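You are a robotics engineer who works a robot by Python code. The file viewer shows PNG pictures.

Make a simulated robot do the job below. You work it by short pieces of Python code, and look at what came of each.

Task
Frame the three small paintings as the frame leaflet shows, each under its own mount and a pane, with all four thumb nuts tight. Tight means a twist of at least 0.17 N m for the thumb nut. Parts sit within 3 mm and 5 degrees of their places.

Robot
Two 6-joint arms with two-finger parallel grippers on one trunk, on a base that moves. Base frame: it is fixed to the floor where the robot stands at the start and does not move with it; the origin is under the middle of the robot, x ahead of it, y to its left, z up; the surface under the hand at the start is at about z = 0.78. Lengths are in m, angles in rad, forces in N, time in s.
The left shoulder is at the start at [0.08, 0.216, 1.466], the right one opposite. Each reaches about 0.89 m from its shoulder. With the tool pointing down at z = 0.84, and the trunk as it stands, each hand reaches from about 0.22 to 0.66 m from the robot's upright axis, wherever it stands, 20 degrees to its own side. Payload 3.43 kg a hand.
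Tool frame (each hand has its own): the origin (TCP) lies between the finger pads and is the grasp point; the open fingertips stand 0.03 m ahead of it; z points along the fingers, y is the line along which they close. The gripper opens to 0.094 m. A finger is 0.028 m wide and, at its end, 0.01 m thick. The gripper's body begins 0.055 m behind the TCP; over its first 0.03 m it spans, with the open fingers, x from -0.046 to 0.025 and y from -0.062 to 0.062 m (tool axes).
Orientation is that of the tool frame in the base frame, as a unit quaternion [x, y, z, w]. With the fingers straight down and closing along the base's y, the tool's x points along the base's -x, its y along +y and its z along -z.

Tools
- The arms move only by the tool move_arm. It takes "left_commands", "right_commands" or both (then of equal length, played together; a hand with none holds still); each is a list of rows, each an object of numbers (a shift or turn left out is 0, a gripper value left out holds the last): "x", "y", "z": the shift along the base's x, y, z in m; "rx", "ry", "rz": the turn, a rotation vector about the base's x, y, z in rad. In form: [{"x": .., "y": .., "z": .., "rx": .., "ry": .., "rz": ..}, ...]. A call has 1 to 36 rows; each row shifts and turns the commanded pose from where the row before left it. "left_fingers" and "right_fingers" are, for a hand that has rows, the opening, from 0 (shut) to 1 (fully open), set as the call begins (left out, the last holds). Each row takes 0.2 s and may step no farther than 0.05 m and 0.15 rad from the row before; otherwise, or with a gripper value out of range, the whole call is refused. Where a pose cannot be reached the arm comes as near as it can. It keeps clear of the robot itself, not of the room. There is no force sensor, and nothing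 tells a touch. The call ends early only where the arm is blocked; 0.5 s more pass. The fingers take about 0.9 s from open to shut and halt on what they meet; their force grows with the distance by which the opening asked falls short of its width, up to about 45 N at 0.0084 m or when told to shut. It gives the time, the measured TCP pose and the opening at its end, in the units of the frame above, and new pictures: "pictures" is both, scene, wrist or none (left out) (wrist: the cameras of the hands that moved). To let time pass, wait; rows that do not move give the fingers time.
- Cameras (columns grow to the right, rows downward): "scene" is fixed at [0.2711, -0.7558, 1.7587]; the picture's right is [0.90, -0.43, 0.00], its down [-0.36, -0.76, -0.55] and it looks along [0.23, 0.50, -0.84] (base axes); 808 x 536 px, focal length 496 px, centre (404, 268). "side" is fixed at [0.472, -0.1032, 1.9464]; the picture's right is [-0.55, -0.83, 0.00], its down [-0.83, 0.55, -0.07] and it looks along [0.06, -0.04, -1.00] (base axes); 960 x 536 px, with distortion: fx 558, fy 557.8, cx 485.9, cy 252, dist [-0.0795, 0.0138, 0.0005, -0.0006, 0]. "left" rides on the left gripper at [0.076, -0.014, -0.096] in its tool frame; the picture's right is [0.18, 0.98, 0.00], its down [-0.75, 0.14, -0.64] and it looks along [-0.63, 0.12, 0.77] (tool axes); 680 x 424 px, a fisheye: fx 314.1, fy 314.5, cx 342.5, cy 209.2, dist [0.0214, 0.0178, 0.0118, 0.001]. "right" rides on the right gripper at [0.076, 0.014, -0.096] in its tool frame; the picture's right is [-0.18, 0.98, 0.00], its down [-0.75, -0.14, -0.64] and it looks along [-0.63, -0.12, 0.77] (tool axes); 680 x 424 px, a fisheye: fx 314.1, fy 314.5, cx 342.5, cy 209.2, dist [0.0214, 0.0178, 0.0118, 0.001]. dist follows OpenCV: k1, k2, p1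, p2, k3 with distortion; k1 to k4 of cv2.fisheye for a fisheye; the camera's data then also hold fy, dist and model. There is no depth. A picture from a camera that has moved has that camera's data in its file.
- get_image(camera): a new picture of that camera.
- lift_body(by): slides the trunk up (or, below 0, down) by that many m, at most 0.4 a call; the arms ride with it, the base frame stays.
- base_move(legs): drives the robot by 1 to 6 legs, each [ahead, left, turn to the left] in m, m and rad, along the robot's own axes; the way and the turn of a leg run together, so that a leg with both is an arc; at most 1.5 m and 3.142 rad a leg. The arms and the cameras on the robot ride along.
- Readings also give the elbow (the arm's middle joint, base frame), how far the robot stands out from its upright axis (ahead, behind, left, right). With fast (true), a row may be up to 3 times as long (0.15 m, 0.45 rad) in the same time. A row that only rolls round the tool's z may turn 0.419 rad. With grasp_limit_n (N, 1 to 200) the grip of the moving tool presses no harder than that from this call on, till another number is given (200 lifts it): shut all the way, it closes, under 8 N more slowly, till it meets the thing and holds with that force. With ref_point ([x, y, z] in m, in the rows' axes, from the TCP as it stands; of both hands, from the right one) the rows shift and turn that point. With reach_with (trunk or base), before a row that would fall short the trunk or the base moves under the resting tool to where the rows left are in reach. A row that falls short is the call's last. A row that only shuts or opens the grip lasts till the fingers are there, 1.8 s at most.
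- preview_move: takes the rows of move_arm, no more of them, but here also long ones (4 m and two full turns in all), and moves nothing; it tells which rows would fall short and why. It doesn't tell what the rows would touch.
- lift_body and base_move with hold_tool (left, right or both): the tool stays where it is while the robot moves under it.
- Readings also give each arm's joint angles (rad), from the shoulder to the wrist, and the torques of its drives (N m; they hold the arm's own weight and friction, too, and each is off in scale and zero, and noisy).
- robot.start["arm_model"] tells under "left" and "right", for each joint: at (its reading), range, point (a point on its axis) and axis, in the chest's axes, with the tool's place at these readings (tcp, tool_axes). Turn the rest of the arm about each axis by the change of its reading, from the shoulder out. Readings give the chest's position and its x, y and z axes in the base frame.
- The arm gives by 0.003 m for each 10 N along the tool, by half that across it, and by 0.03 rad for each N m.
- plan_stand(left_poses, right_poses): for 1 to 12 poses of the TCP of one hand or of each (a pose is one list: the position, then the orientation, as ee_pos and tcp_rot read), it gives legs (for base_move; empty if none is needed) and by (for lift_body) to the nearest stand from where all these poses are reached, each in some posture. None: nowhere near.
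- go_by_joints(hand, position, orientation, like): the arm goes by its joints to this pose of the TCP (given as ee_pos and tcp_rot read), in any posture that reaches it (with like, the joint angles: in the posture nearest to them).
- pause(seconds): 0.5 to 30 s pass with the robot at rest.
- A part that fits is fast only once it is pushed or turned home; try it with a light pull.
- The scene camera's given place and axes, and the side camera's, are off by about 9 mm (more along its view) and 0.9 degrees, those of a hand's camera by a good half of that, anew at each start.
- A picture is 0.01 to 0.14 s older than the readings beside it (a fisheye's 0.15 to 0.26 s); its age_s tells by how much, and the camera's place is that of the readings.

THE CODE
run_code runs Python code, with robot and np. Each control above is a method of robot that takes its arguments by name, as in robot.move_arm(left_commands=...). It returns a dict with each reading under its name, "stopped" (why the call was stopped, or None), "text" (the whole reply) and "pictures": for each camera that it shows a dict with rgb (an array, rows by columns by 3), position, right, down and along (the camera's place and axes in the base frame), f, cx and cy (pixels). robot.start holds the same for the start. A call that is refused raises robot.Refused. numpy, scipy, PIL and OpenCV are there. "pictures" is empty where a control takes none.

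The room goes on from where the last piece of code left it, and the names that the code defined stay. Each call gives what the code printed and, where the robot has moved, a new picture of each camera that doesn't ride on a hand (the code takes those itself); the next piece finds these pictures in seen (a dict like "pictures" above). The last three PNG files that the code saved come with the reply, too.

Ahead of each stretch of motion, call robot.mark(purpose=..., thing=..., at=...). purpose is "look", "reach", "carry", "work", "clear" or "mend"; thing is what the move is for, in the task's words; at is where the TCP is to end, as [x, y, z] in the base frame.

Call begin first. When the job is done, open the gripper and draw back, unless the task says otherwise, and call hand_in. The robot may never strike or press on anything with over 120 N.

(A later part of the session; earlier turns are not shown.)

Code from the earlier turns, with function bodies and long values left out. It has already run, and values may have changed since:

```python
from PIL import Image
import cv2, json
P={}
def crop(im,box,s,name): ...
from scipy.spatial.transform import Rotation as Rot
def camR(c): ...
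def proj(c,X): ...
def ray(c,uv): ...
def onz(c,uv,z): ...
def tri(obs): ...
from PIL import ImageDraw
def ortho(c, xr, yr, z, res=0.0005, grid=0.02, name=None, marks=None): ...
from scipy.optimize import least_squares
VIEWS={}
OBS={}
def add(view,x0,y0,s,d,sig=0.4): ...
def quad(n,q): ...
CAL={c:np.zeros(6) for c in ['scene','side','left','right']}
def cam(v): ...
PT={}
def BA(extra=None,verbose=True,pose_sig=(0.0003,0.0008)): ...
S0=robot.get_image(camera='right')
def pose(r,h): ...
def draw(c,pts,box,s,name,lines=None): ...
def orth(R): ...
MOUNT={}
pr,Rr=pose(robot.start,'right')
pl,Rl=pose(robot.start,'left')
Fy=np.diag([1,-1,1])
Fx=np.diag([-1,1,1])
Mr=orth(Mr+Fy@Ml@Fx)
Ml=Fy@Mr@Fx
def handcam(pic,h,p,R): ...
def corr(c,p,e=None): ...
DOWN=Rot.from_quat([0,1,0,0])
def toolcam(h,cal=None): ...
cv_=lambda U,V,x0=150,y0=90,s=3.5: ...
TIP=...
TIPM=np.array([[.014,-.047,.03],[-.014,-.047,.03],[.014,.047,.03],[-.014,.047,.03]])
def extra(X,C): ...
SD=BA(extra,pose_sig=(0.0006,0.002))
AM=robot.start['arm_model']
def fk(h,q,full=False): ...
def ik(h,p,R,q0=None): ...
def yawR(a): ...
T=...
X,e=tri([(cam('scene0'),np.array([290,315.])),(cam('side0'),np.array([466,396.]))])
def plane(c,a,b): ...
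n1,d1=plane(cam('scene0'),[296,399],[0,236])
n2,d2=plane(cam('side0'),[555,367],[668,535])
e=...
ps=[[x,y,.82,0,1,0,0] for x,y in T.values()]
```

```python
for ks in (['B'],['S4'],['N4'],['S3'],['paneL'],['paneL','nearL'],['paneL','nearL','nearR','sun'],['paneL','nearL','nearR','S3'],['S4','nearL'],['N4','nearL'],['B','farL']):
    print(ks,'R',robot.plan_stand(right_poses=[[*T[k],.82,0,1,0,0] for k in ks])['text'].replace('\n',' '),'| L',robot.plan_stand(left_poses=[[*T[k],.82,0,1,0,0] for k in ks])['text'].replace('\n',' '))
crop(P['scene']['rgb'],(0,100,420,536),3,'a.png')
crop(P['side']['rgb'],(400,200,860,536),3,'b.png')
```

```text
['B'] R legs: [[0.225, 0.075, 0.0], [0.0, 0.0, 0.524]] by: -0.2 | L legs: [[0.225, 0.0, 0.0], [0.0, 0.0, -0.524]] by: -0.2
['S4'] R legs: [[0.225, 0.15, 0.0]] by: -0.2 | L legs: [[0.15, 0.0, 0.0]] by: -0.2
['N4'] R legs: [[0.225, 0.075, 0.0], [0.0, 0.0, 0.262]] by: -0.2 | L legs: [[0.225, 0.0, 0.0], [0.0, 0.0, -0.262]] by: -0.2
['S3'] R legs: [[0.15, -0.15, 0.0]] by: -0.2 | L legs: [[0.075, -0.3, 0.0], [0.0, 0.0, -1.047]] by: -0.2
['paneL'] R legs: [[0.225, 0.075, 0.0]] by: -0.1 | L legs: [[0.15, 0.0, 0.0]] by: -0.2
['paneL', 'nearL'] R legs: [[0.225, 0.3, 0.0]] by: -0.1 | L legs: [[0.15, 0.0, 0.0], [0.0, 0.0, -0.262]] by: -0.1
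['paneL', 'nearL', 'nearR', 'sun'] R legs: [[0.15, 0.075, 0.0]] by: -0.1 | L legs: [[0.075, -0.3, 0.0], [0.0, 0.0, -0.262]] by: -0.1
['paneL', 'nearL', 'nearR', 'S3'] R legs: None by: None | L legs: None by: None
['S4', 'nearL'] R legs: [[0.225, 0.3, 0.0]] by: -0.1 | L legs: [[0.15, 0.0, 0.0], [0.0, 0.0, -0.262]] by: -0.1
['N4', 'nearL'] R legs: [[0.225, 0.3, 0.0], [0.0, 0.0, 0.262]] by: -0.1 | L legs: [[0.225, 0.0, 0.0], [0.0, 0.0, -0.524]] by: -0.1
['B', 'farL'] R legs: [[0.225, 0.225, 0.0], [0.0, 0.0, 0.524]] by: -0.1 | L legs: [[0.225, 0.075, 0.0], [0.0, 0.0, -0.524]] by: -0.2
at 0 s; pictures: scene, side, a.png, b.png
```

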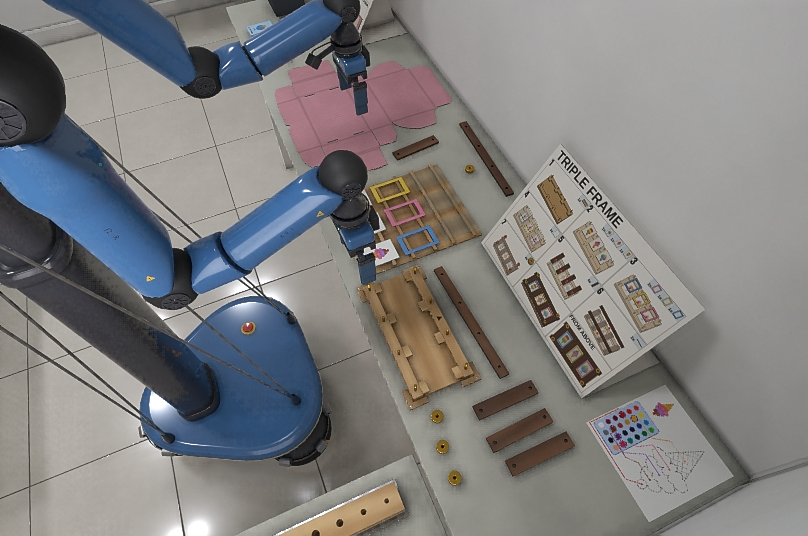

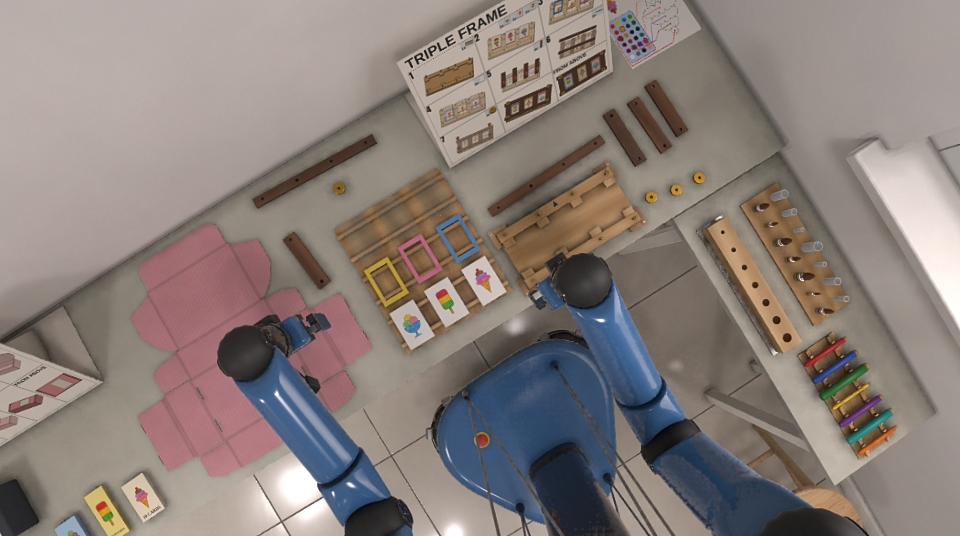

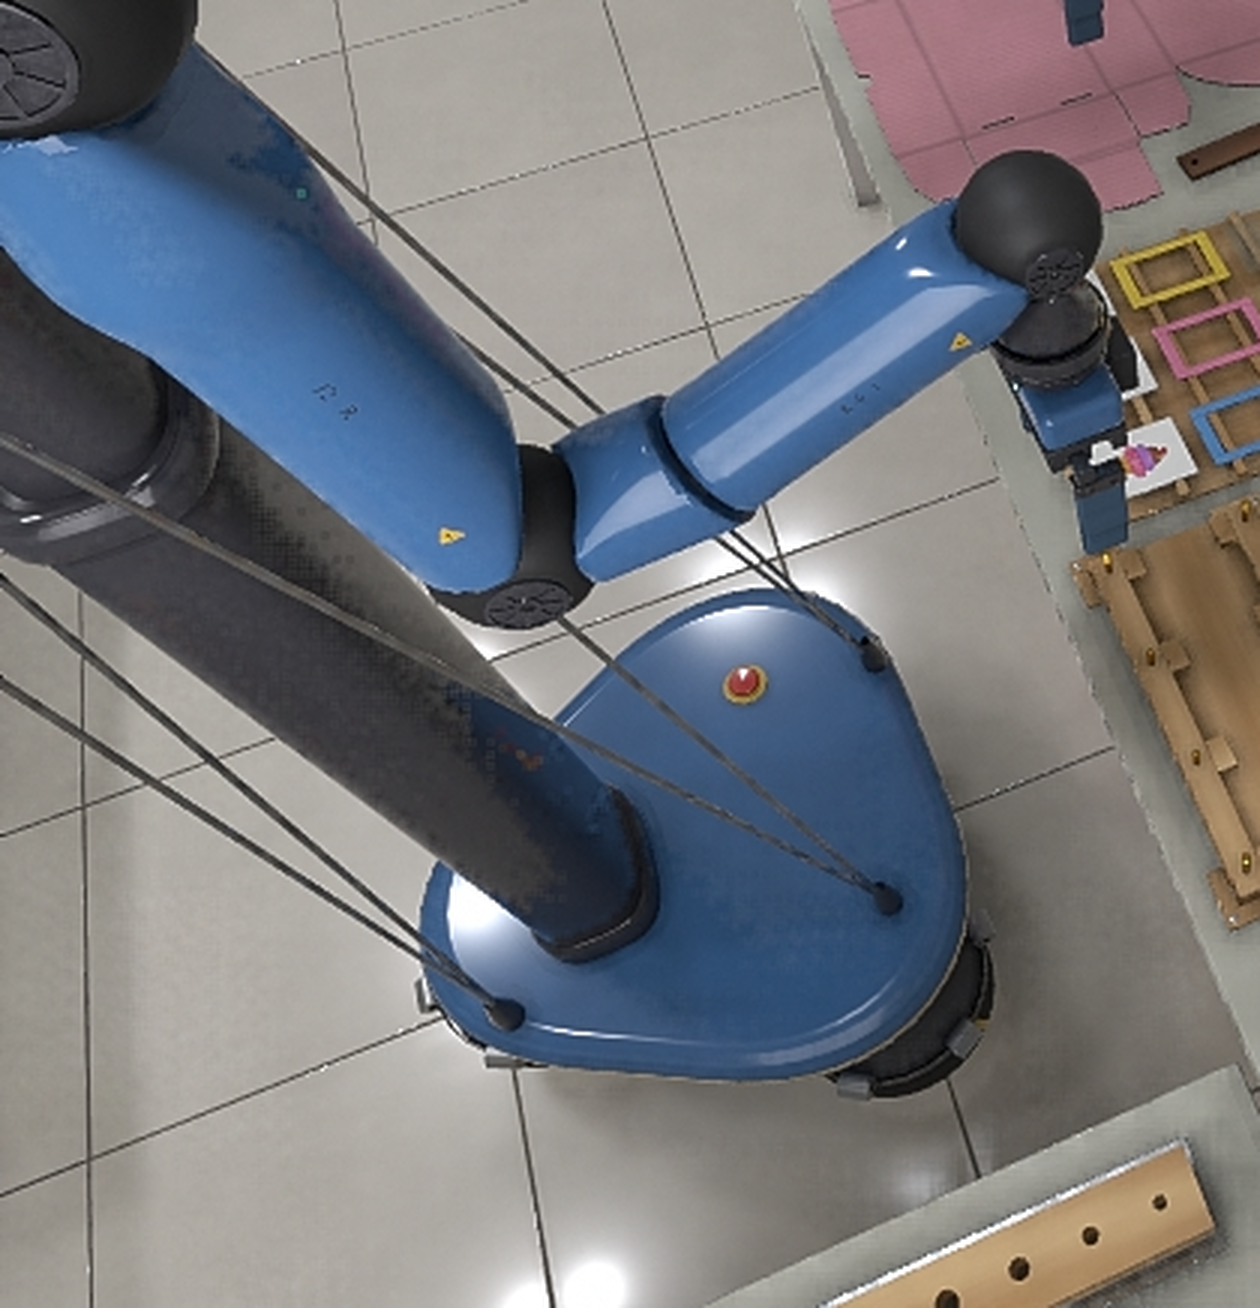

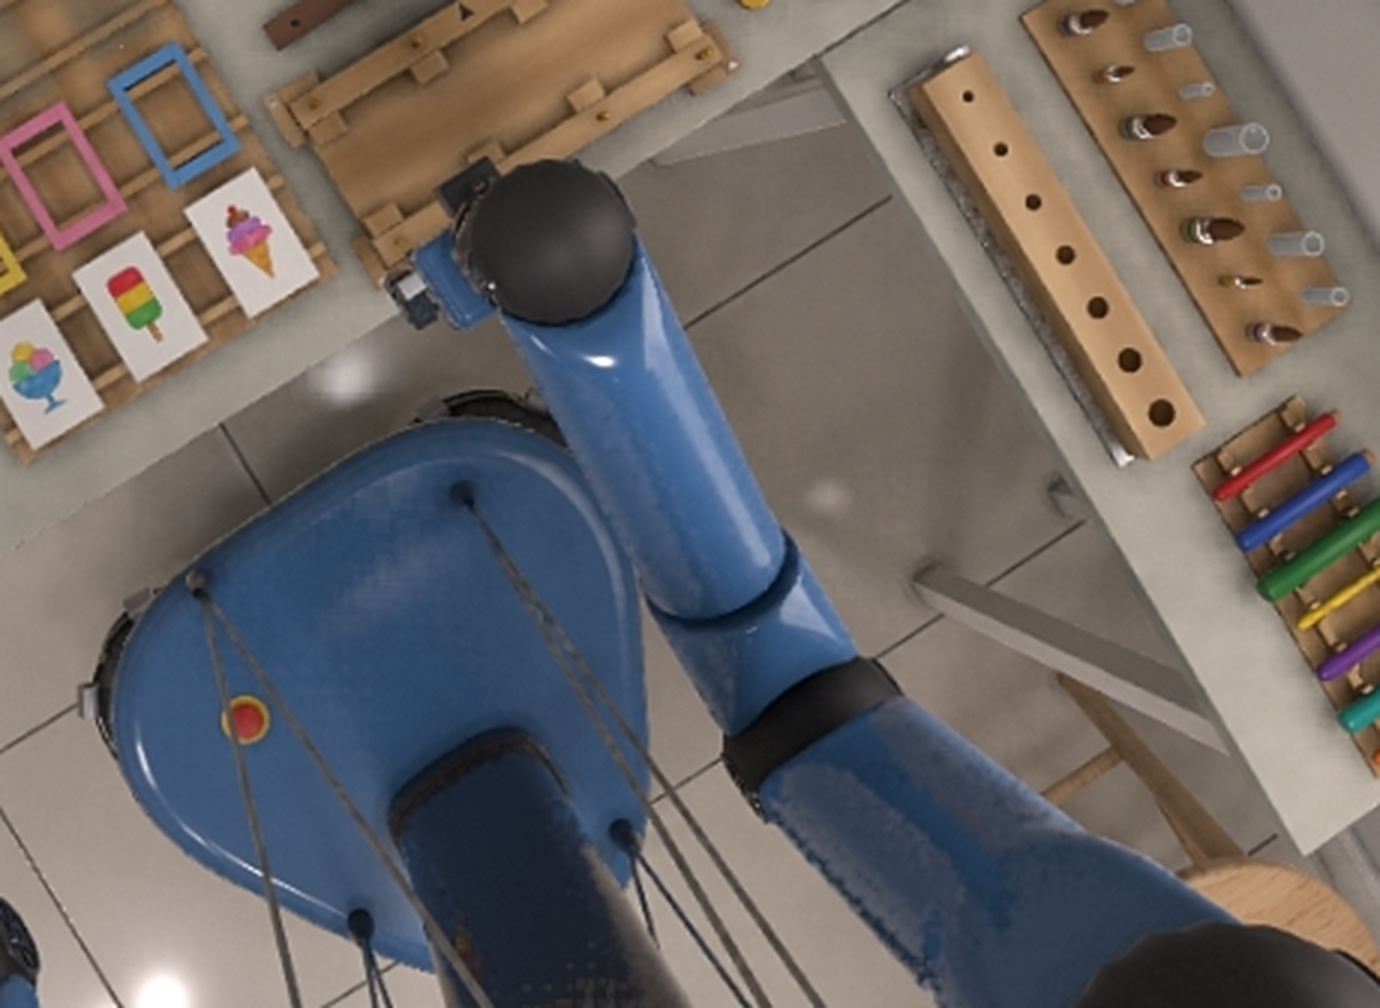

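```python
cs,cc=cam('side0'),cam('scene0')
f5=lambda U,V:[240+(U+.5)/5-.5,120+(V+.5)/5-.5]
print('wall foot',onz(cs,[f5(0,352),f5(300,172),f5(590,2)],.777))
print('wall foot scene',onz(cc,[[350+835/7,110],[350+1235/7,110+515/7]],.777))
print('leaflet BL',tri([(cs,np.array([451,167.])),(cc,np.array([481,243.]))]))
print('leaflet TL',tri([(cs,np.array([397,62.5])),(cc,np.array([560.5,143.5]))]))
print('leaflet BR',tri([(cs,np.array([612.5,71.5])),(cc,np.array([581.5,398.5]))]))
print('leaflet 2 foot',onz(cs,[[102,381],[62,306]],.777))
cur=np.array([.402,-.2252,.9985])
def prev(targets,off):
    rows=[]; p=cur.copy(); a=0
    for (x,y,z,yaw) in targets:
        t=np.array([x,y,z])-off; rows.append(dict(x=t[0]-p[0],y=t[1]-p[1],z=t[2]-p[2],rz=yaw-a)); p=t; a=yaw
    print(robot.preview_move(right_commands=rows)['text'])
off=np.array([.22,.04,-.08])
prev([(.485,-.026,.88,0),(.485,-.026,.82,0),(.48,.06,.88,0),(.475,-.245,.88,0),(.475,-.245,.82,0),(.47,-.415,.88,0),(.47,-.415,.82,0),(.70,.05,.88,0),(.70,.05,.82,0),(.47,-.46,.88,0),(.578,-.662,.88,0),(.578,-.662,.81,0),(.47,-.205,.88,0),(.72,.176,.88,0),(.72,.176,.81,0)],off)
prev([(.595,-.355,.88,1.57),(.595,-.355,.81,1.57),(.42,-.33,.89,1.57),(.42,-.33,.84,1.57),(.53,-.33,.89,1.57),(.42,-.205,.89,1.57),(.42,-.205,.85,-1.57),(.42,-.46,.89,0),(.41,-.63,.81,0),(.815,.036,.88,0),(.815,.036,.81,0)],off)
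prev([(.7,0,.87,1.57),(.878,.06,.87,1.63),(.878,.06,.81,1.63)],np.array([.22,.04,-.19]))
```

```text
wall foot [[ 0.9343  0.221   0.777 ]
 [ 0.9288  0.0687  0.777 ]
 [ 0.923  -0.0775  0.777 ]]
wall foot scene [[ 0.9362  0.2508  0.777 ]
 [ 0.9288 -0.0708  0.777 ]]
leaflet BL (array([ 0.7214, -0.1909,  0.7841]), [array([0. , 0.2]), array([ 0.2, -0. ])])
leaflet TL (array([ 0.872 , -0.1929,  1.0428]), [array([-0.1, -0.3]), array([-0.3,  0.1])])
leaflet BR (array([ 0.7105, -0.6086,  0.7803]), [array([-0. , -0.5]), array([-0.6,  0.1])])
leaflet 2 foot [[0.7491 0.699  0.777 ]
 [0.9386 0.6927 0.777 ]]
right hand would fall short: row 4, 5, 6, 7, 8, 13, 14 (row 4: the arm would meet the robot's body; short by 0.008 m and 0.0 rad; another posture of the arm reaches the last pose; with reach_with the robot looks for a place from which the rows are in reach)
right hand would fall short: row 3, 4, 5, 6, 7, 8, 9, 10 (row 3: the arm would meet the robot's body; short by 0.092 m and 0.0 rad; another posture of the arm reaches the last pose; with reach_with the robot looks for a place from which the rows are in reach)
right hand would fall short: row 1, 2 (row 1: joint 5 at its end (1 is at the shoulder); short by 0.198 m and 1.484 rad; another posture of the arm reaches the last pose; with reach_with the robot looks for a place from which the rows are in reach)
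at 0 s; pictures: scene, side
```

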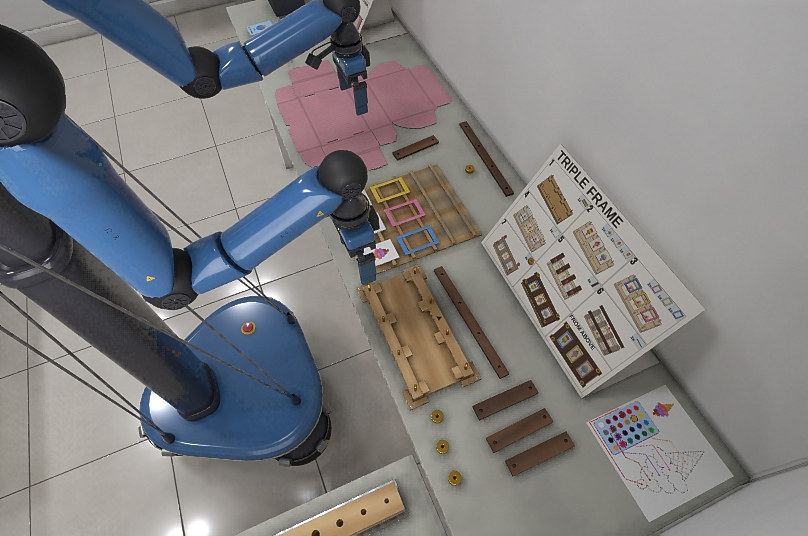

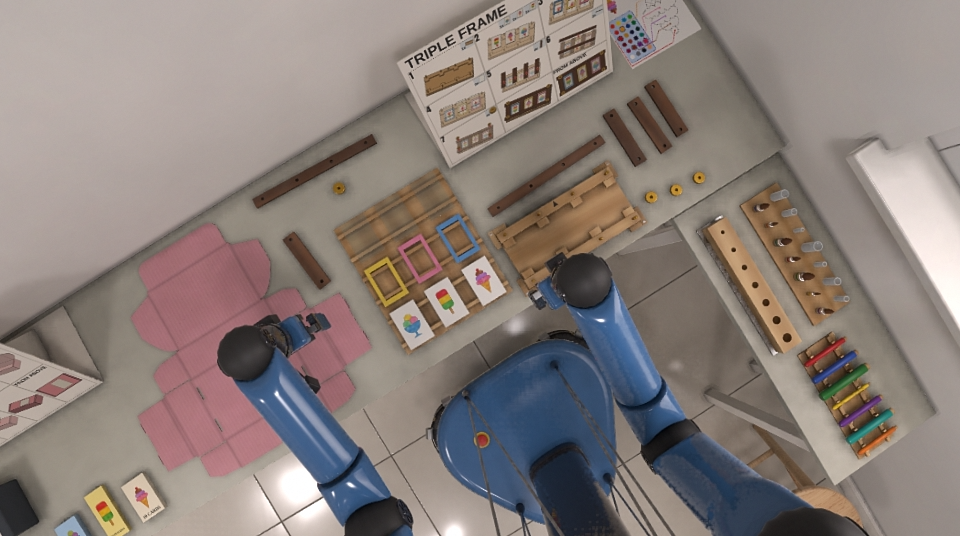

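```python
import time
t0=time.time()
def ok(x,y,z,yaw=0):
    t=robot.preview_move(right_commands=[dict(x=.45-cur[0],y=0,z=-.05,rz=yaw),dict(x=x-.45,y=y-cur[1],z=z-cur[2]+.05)])['text']
    return '.' if 'fall short' not in t else ('B' if 'body' in t else ('J' if 'joint' in t else 'x'))
print(robot.preview_move(right_commands=[dict(x=0.02,z=-.05)])['text'])
ys=np.arange(.15,-.71,-.05)
for z in(.89,.96):
    print('z',z,np.round(ys,2))
    for x in (.60,.40,.35,.30,.275,.25,.225):
        print('%.3f'%x,' '.join(ok(x,y,z) for y in ys))
print(time.time()-t0)
tc=toolcam('right')
for uv in ([97,393],[598,357],[125,316],[556,272]): print(uv,onz(tc,[uv],-.055))
```

```text
every row is in reach
z 0.89 [ 0.15  0.1   0.05 -0.   -0.05 -0.1  -0.15 -0.2  -0.25 -0.3  -0.35 -0.4  -0.45 -0.5  -0.55 -0.6  -0.65 -0.7 ]
0.600 x x x . . . . . . . . . . x x x x x
0.400 . . . . . . . . . . . . . . . . . x
0.350 . . . . . . . . . . . . . . . . . .
0.300 B . . . . . . . . . . . . . . . . .
0.275 B B . . . . . . . . B . . . . . . .
0.250 B B . . . . . . . B B B . . . . . .
0.225 B B . . . . . . . B B B B . . . . .
z 0.96 [ 0.15  0.1   0.05 -0.   -0.05 -0.1  -0.15 -0.2  -0.25 -0.3  -0.35 -0.4  -0.45 -0.5  -0.55 -0.6  -0.65 -0.7 ]
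0.600 x . . . . . . . . . . . . . x x x x
0.400 x . . . . . . . . . . . . . . . . .
0.350 x . . . . . . . . . . . . . . . . .
0.300 x . . . . . . . . . . . . . . . . .
0.275 B B . . . . . . . . B . . . . . . .
0.250 B B . . . . . . . B B B . . . . . .
0.225 B B B . . . . . . B B B . . . . . .
21.817965030670166
[97, 393] [[-0.053  -0.1396 -0.055 ]]
[598, 357] [[-0.0407  0.0901 -0.055 ]]
[125, 316] [[ 0.0244 -0.0452 -0.055 ]]
[556, 272] [[ 0.0243  0.0462 -0.055 ]]
at 0 s; pictures: scene, side
```

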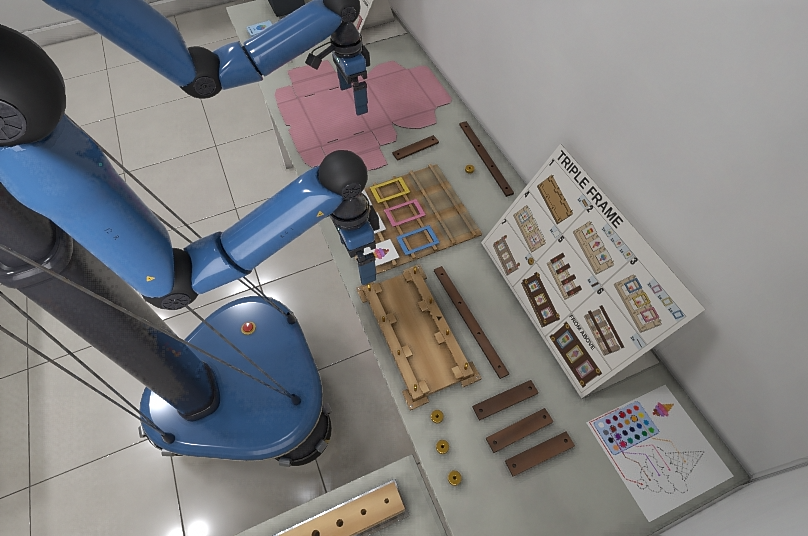

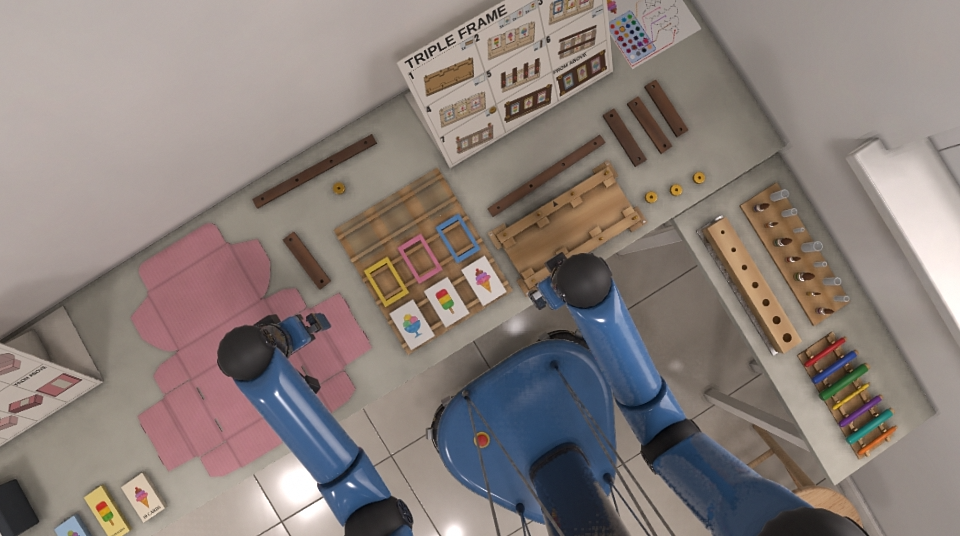

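```python
CMD={}; LOG=[]; LAST={}
def note_read(r):
    LAST.clear(); LAST.update(r)
    if r.get('stopped'): print('STOPPED',r['stopped'])
def snap(name,h='right',p=None,R=None):
    pic=robot.get_image(camera=h)['pictures'][h]
    pm,Rm=pose(LAST,h)
    t,M=MOUNT[h]; Rc=Rot.from_matrix(orth(camR(pic).T@M.T)); pc=pic['position']-Rm.apply(t)
    if p is None: p=0.7*pm+0.3*pc
    if R is None: R=Rot.from_rotvec(0.4*(Rc*Rm.inv()).as_rotvec())*Rm
    VIEWS[name]=(handcam(pic,h,p,R),h)
    VIEWS[name][0]['raw']=(pm,Rm,pc,Rc,CMD.get(h),LAST[h+'_opening'])
    return name
robot.mark(purpose='reach',thing='the paintings on the rack',at=[0.562,-0.245,0.91])
r=robot.base_move(legs=[[0.16,-0.02,0]]); note_read(r); print(r['text'])
snap('r1'); snap('l1','left')
r=robot.lift_body(by=-0.09); note_read(r); print(r['text'])
snap('r2'); snap('l2','left')
Image.fromarray(np.vstack([np.hstack([VIEWS[a][0]['rgb'],VIEWS[b][0]['rgb']]) for a,b in(('r1','l1'),('r2','l2'))])).save('a.png')
```

```text
t: 2.5
left_ee_pos: [0.7298, 0.1977, 0.9973]
left_tcp_rot: [0.0, 1.0, -0.001, -0.001]
left_opening: 0.0939
left_joint angles: [0.002, 0.405, 0.0, 1.457, 0.0, -1.864, -0.002]
left_joint torques: [0.37, 15.67, 0.37, 7.54, 0.07, -0.06, -0.12]
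left_elbow: [0.4157, 0.1953, 1.1466]
right_ee_pos: [0.5594, -0.2438, 0.9983]
right_tcp_rot: [0.0, 1.0, 0.0, -0.001]
right_opening: 0.0942
right_joint angles: [0.03, -0.049, 0.0, 2.059, 0.0, -2.009, -0.03]
right_joint torques: [0.03, 7.93, 0.78, 6.59, -0.03, -0.02, 0.06]
right_elbow: [0.2556, -0.2356, 1.1032]
trunk travel left (down, up): [-0.797, 0.043]
robot x, y, heading: [0.1564, -0.0196, 0.001]
stands out: [0.619, 0.358, 0.326, 0.326]
chest position: [0.1589, -0.02, 1.4641]
chest axes: [[1.0, -0.0001, -0.0012], [0.0001, 1.0, 0.0001], [0.0012, -0.0001, 1.0]]
t: 4.2
left_ee_pos: [0.7289, 0.1975, 0.908]
left_tcp_rot: [0.0, 1.0, -0.001, 0.0]
left_opening: 0.0939
left_joint angles: [0.002, 0.407, 0.0, 1.457, 0.0, -1.864, -0.002]
left_joint torques: [0.77, 15.46, 0.31, 7.08, 0.02, 0.15, -0.08]
left_elbow: [0.4135, 0.1947, 1.0569]
right_ee_pos: [0.5596, -0.2449, 0.9095]
right_tcp_rot: [0.0, 1.0, 0.0, 0.0]
right_opening: 0.0942
right_joint angles: [0.028, -0.047, 0.0, 2.059, 0.0, -2.012, -0.028]
right_joint torques: [-0.19, 7.25, 0.72, 6.42, -0.07, 0.15, 0.07]
right_elbow: [0.257, -0.2369, 1.0141]
trunk travel left (down, up): [-0.707, 0.133]
robot x, y, heading: [0.1563, -0.0196, 0.001]
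stands out: [0.618, 0.358, 0.326, 0.326]
chest position: [0.1576, -0.0187, 1.3764]
chest axes: [[1.0, -0.0001, -0.0001], [0.0001, 1.0, 0.0], [0.0001, 0.0, 1.0]]
at 4 s; pictures: scene, side, a.png
```

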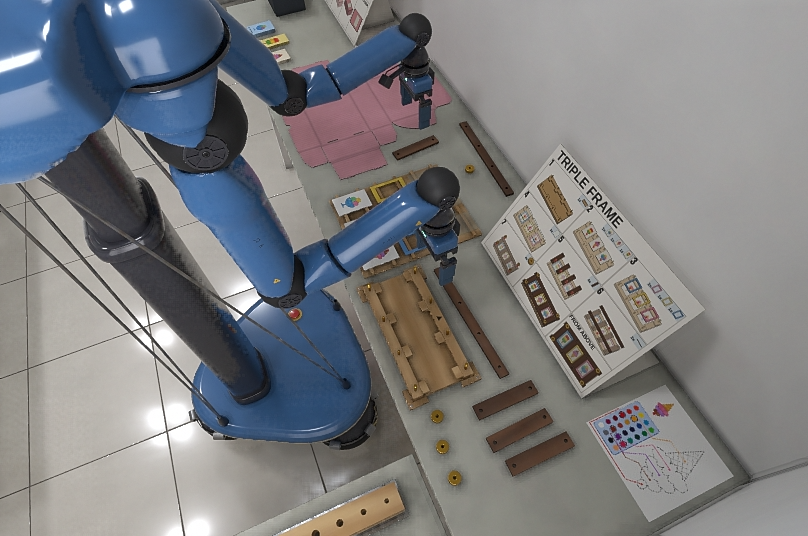

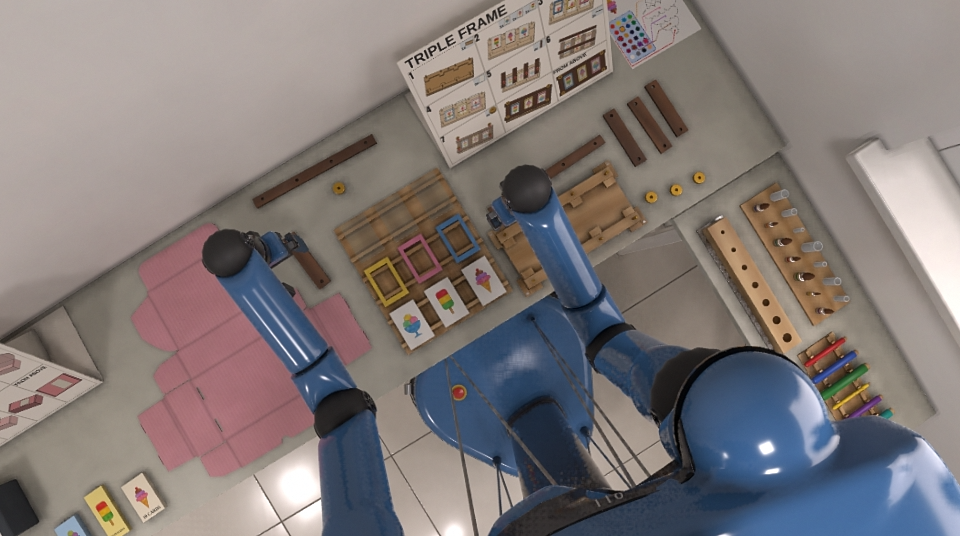

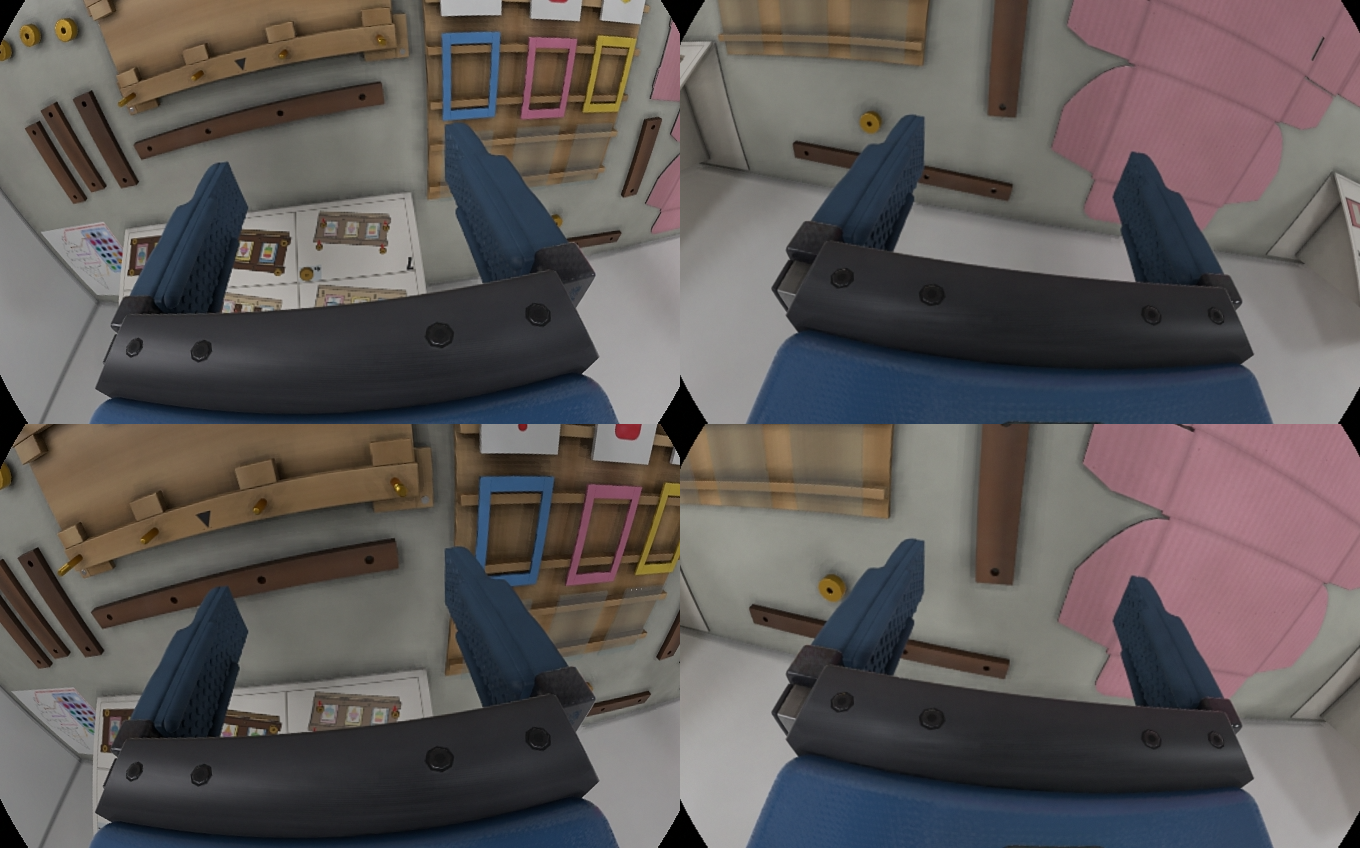

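```python
from scipy.ndimage import map_coordinates, gaussian_filter1d
def samp(c,X):
    uv=proj(c,X); im=c['rgb'].astype(np.float32)
    return np.stack([map_coordinates(im[...,k],[uv[...,1],uv[...,0]],order=1,mode='nearest') for k in range(3)],-1),uv
def fit_hole(c,X0,r0=0.0033,search=0.004):
    # circle in the level plane through X0: where the colour leaves that of the wood around it
    X0=np.array(X0,float); res=0.0002; g=np.arange(-(r0+search+.002),r0+search+.002,res)
    G=np.stack(np.meshgrid(g,g,indexing='ij'),-1); im,_=samp(c,X0+np.dstack([G,np.zeros(G.shape[:2])]))
    L=np.log(im[...,0]+8)
    rr=np.hypot(*G.transpose(2,0,1)); 
    ring=((rr>r0*1.15)&(rr<r0*1.15+.001)).astype(np.float32); disc=(rr<r0*.95).astype(np.float32)
    k=ring/ring.sum()-disc/disc.sum(); sc=cv2.filter2D(L,-1,k,borderType=cv2.BORDER_REPLICATE); sc[rr>search]=-9
    i=np.unravel_index(sc.argmax(),sc.shape); C=X0+np.r_[G[i],0]; r=r0
    for it in range(3):
        a=np.linspace(0,2*np.pi,36,endpoint=False); D=np.c_[np.cos(a),np.sin(a),0*a]; t=np.arange(r-.0014,r+.0020,.00005)
        pr,_=samp(c,C+D[:,None]*t[None,:,None]); wood=np.median(pr[:,-8:].reshape(-1,3),0)
        d=np.linalg.norm(pr-wood,axis=-1); gr=-gaussian_filter1d(d,4,axis=1,order=1)
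        j=gr.argmax(1); w=gr.max(1); Q=(C+D*t[j][:,None])[:,:2]; w=np.sqrt(np.clip(w/np.percentile(w,70),0,1))
        s=least_squares(lambda p:w*(np.hypot(*(Q-p[:2]).T)-p[2])/.0001,np.r_[C[:2],r],loss='soft_l1',x_scale=.001)
        C=np.r_[s.x[:2],X0[2]]; r=s.x[2]
    return C,r,float(np.sqrt(np.mean(s.fun**2))*.1)
def visible(c,X,opening=None):
    # in the picture and not behind the gripper
    X=np.asarray(X); uv=proj(c,X); H,W=c['rgb'].shape[:2]
    m=(uv[...,0]>3)&(uv[...,0]<W-4)&(uv[...,1]>3)&(uv[...,1]<H-4)
    if 'tool' in c:
        mk=gmask(c); m&=~mk[np.clip(uv[...,1].round().astype(int),0,H-1),np.clip(uv[...,0].round().astype(int),0,W-1)]
    return m
def gmask(c):
    if '_mask' in c: return c['_mask']
    im=cv2.GaussianBlur(c['rgb'],(0,0),1).astype(np.float32); r,g,b=im.transpose(2,0,1)
    m=((b>r*1.22+2)&(b<125))|((np.abs(b-r)<12)&(b>=r-1)&(b<85))|(im.max(-1)<6)
    m=cv2.morphologyEx(m.astype(np.uint8),cv2.MORPH_OPEN,np.ones((5,5),np.uint8))
    n,lab,st,_=cv2.connectedComponentsWithStats(m); m=np.isin(lab,[i for i in range(1,n) if st[i,4]>1500])
    m=cv2.dilate(m.astype(np.uint8),np.ones((7,7),np.uint8)); m[325:]=1
    c['_mask']=m>0; return c['_mask']
def edge_pts(c,A,B,nrm,search=0.002,n=24,feat=None,sgn=1,trim=0.08):
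    s=np.linspace(trim,1-trim,n); t=np.arange(-search,search+1e-9,.00005); base=A+(B-A)*s[:,None]
    X=base[:,None]+nrm*t[None,:,None]; u=(B-A)/np.linalg.norm(B-A)
    pr=np.mean([samp(c,X+u*o)[0] for o in(-.0006,0,.0006)],0); f=feat(pr) if feat else pr.mean(-1)
    gr=-sgn*gaussian_filter1d(f,5,axis=1,order=1) if sgn else np.abs(gaussian_filter1d(f,5,axis=1,order=1))
    j=gr.argmax(1); Q=X[np.arange(n),j]; w=gr.max(1)
    okk=visible(c,Q)&visible(c,base)&(j>1)&(j<len(t)-2)
    return Q[okk],w[okk]
def rect_corners(x,y,a,L,W,z):
    u=np.array([np.cos(a),np.sin(a),0]); v=np.array([-np.sin(a),np.cos(a),0]); C=np.array([x,y,z])
    return np.array([C+u*L/2+v*W/2,C+u*L/2-v*W/2,C-u*L/2-v*W/2,C-u*L/2+v*W/2])  # FL FR NR NL
def fit_quad(c,Q,feat,search=0.002):
    Q=np.array(Q); lines=[]; C=Q.mean(0)
    for i in range(4):
        A,B=Q[i],Q[(i+1)%4]; nrm=np.cross(B-A,[0,0,1]); nrm/=np.linalg.norm(nrm); nrm*=np.sign(nrm@(A-C))
        E,w=edge_pts(c,A,B,nrm,search,feat=feat)
        if len(E)<9: lines.append(None); continue
        vx,vy,x0,y0=cv2.fitLine((E[:,:2]*1e4).astype(np.float32),cv2.DIST_HUBER,1.0,.001,.0001).ravel()
        n=np.array([-vy,vx],float); lines.append((n,n@np.array([x0,y0])/1e4))
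    out=[]
    for i in range(4):
        a,b=lines[i-1],lines[i]
        out.append(None if a is None or b is None else np.r_[np.linalg.solve([a[0],b[0]],[a[1],b[1]]),Q[i][2]])
    return out
FEAT=dict(yel=lambda p:p[...,1]*1.5-p[...,2]*.5,pink=lambda p:p[...,2]+.5*p[...,0],blue=lambda p:p[...,2],sun=lambda p:p[...,2],lol=lambda p:p[...,2],cone=lambda p:p[...,2])
CN=['FL','FR','NR','NL']
def mosaic(items,name,half=14,s=5,cols=9):
    W=2*half*s; I=Image.new('RGB',(W*min(cols,len(items)),W*((len(items)+cols-1)//cols))); 
    for i,(lab,c,uv) in enumerate(items):
        x0,y0=int(round(uv[0]))-half,int(round(uv[1]))-half
        J=Image.fromarray(c['rgb']).crop((x0,y0,x0+2*half,y0+2*half)).resize((W,W),Image.BICUBIC); d=ImageDraw.Draw(J)
        u,v=(np.array(uv)-[x0,y0]+.5)*s-.5; d.line([(u-4,v),(u+4,v)],fill='red'); d.line([(u,v-4),(u,v+4)],fill='red'); d.text((2,2),lab,fill=(0,255,0))
        I.paste(J,((i%cols)*W,(i//cols)*W))
    I.save(name)
HOLES=[k for k in PT if k[0] in 'ABS']; GONE=set()
def auto(v,holes=True,search=0.004):
    c=cam(v); it=[]
    for k in HOLES if holes else []:
        if k[:2] in GONE or k[0] in GONE or not visible(c,PT[k]+np.array([[.005,0,0],[-.005,0,0],[0,.005,0],[0,-.005,0]])).all(): continue
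        if np.linalg.norm(PT[k]-c['position'])>0.48: continue
        C,r,e=fit_hole(c,PT[k],search=search)
        if .0024<r<.0042 and e<.45: OBS[(v,k)]=(proj(c,C),0.3); it.append((f'{v} {k} {r*1e3:.1f} {e:.2f}',c,proj(c,C)))
    for n in FEAT:
        if n in GONE: continue
        Q=[PT[n+k] for k in CN]; o=fit_quad(c,Q,FEAT[n],0.003)
        o=fit_quad(c,[q if a is None else a for a,q in zip(o,Q)],FEAT[n],0.0015)
        for k,X in zip(CN,o):
            if X is not None and visible(c,X): OBS[(v,n+k)]=(proj(c,X),0.3); it.append((f'{v} {n+k}',c,proj(c,X)))
    return it
it=sum([auto(v) for v in('right0','r1','r2')],[]); mosaic(it,'a.png',cols=10)
it=sum([auto(v) for v in('left0','l1','l2')],[]); mosaic(it,'b.png',cols=10)
```

```text
at 4 s; pictures: a.png, b.png
```

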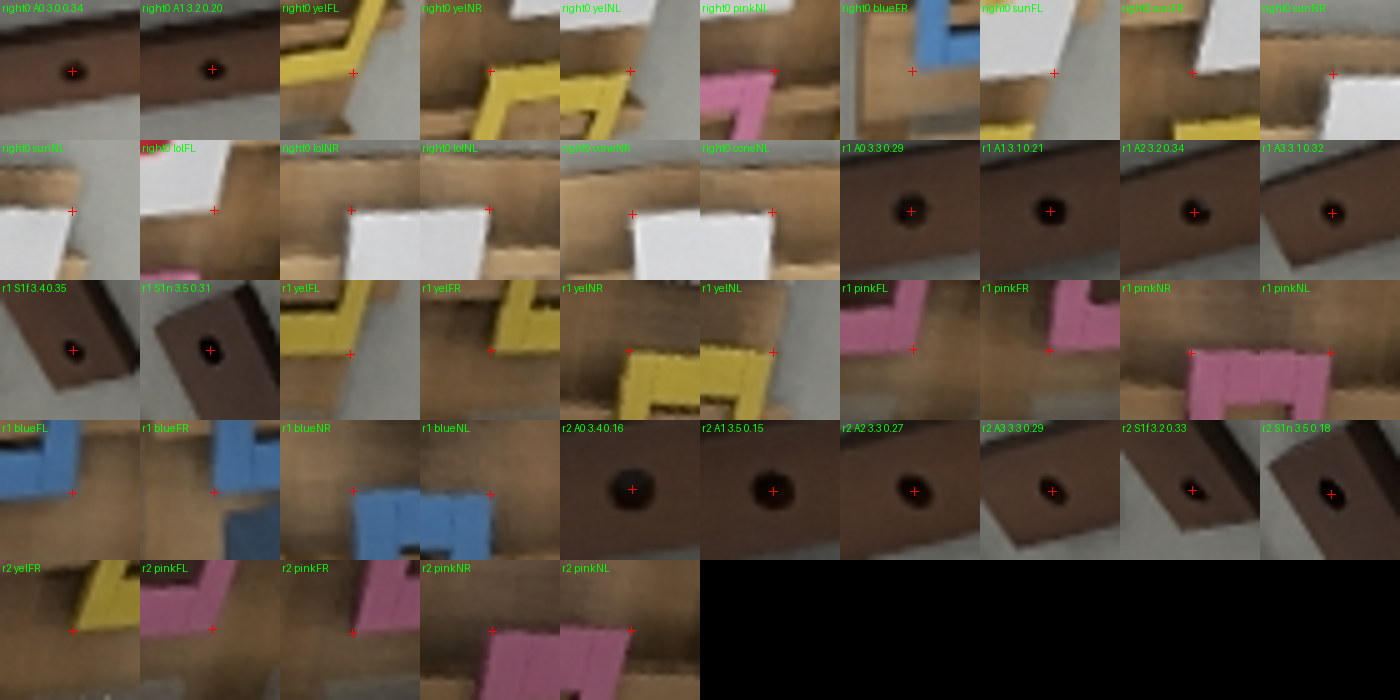

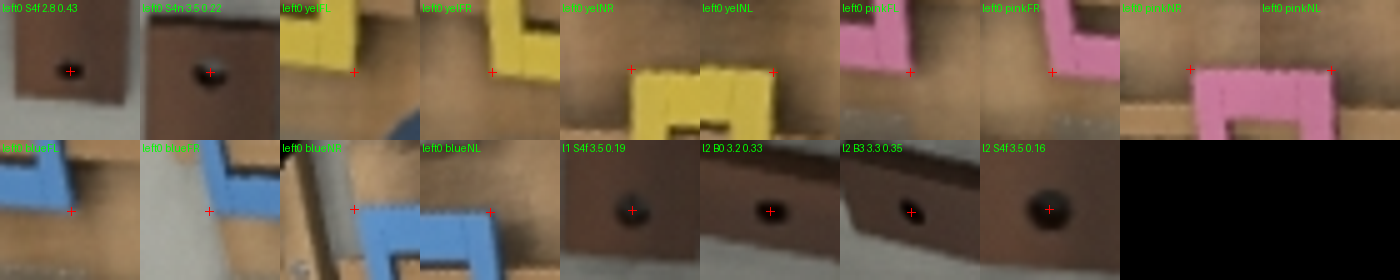

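```python
add('right0',400,60,5,dict(yelFL=(881,756),blueFR=(137,865)))
OBS.pop(('r2','pinkFL'),None)
SD=BA(extra,pose_sig=(0.0006,0.002))
crop(VIEWS['r2'][0]['rgb'],(0,0,240,180),6,'a.png')
crop(VIEWS['r2'][0]['rgb'],(220,0,460,180),6,'b.png')
crop(VIEWS['r1'][0]['rgb'],(100,0,420,130),4.5,'c.png')
```

```text
cost 150.44667399061325 n 253
scene [ -1.8  -2.   -2.5  -6.6 -16.2   7.4] +- [3.  2.5 2.6 2.1 2.5 2. ]
side [ -2.9  -0.9 -21.8  -5.3  12.2  -6.2] +- [3.1 4.  1.8 3.4 2.6 1.6]
left [-0.8  1.9  4.3  0.5 -8.9 -1.3] +- [0.5 0.5 0.7 2.6 2.5 1.8]
right [ 1.  -3.2 11.2  5.2 10.7  1.6] +- [0.4 0.4 0.7 2.2 1.7 1.6]
l1 rms 0.04 [] [-0.1 -0.1 -0.  -0.3  0.2 -0.1]
l2 rms 0.05 [] [ 0.3  0.3  0.1  0.5 -0.5  0.6]
left0 rms 0.21 [] [-0.1 -0.6  0.4 -1.6  0.4 -1.1]
r1 rms 0.22 [] [-0.5 -0.3  0.   0.3  0.8  0.1]
r2 rms 0.19 [] [ 0.2  0.3 -0.6  0.3  0.4  1.4]
right0 rms 0.20 [] [ 0.3  0.4 -0.1  0.8 -0.6 -0.2]
scene0 rms 0.30 [] 
side0 rms 0.38 []
at 4 s; pictures: a.png, b.png, c.png
```

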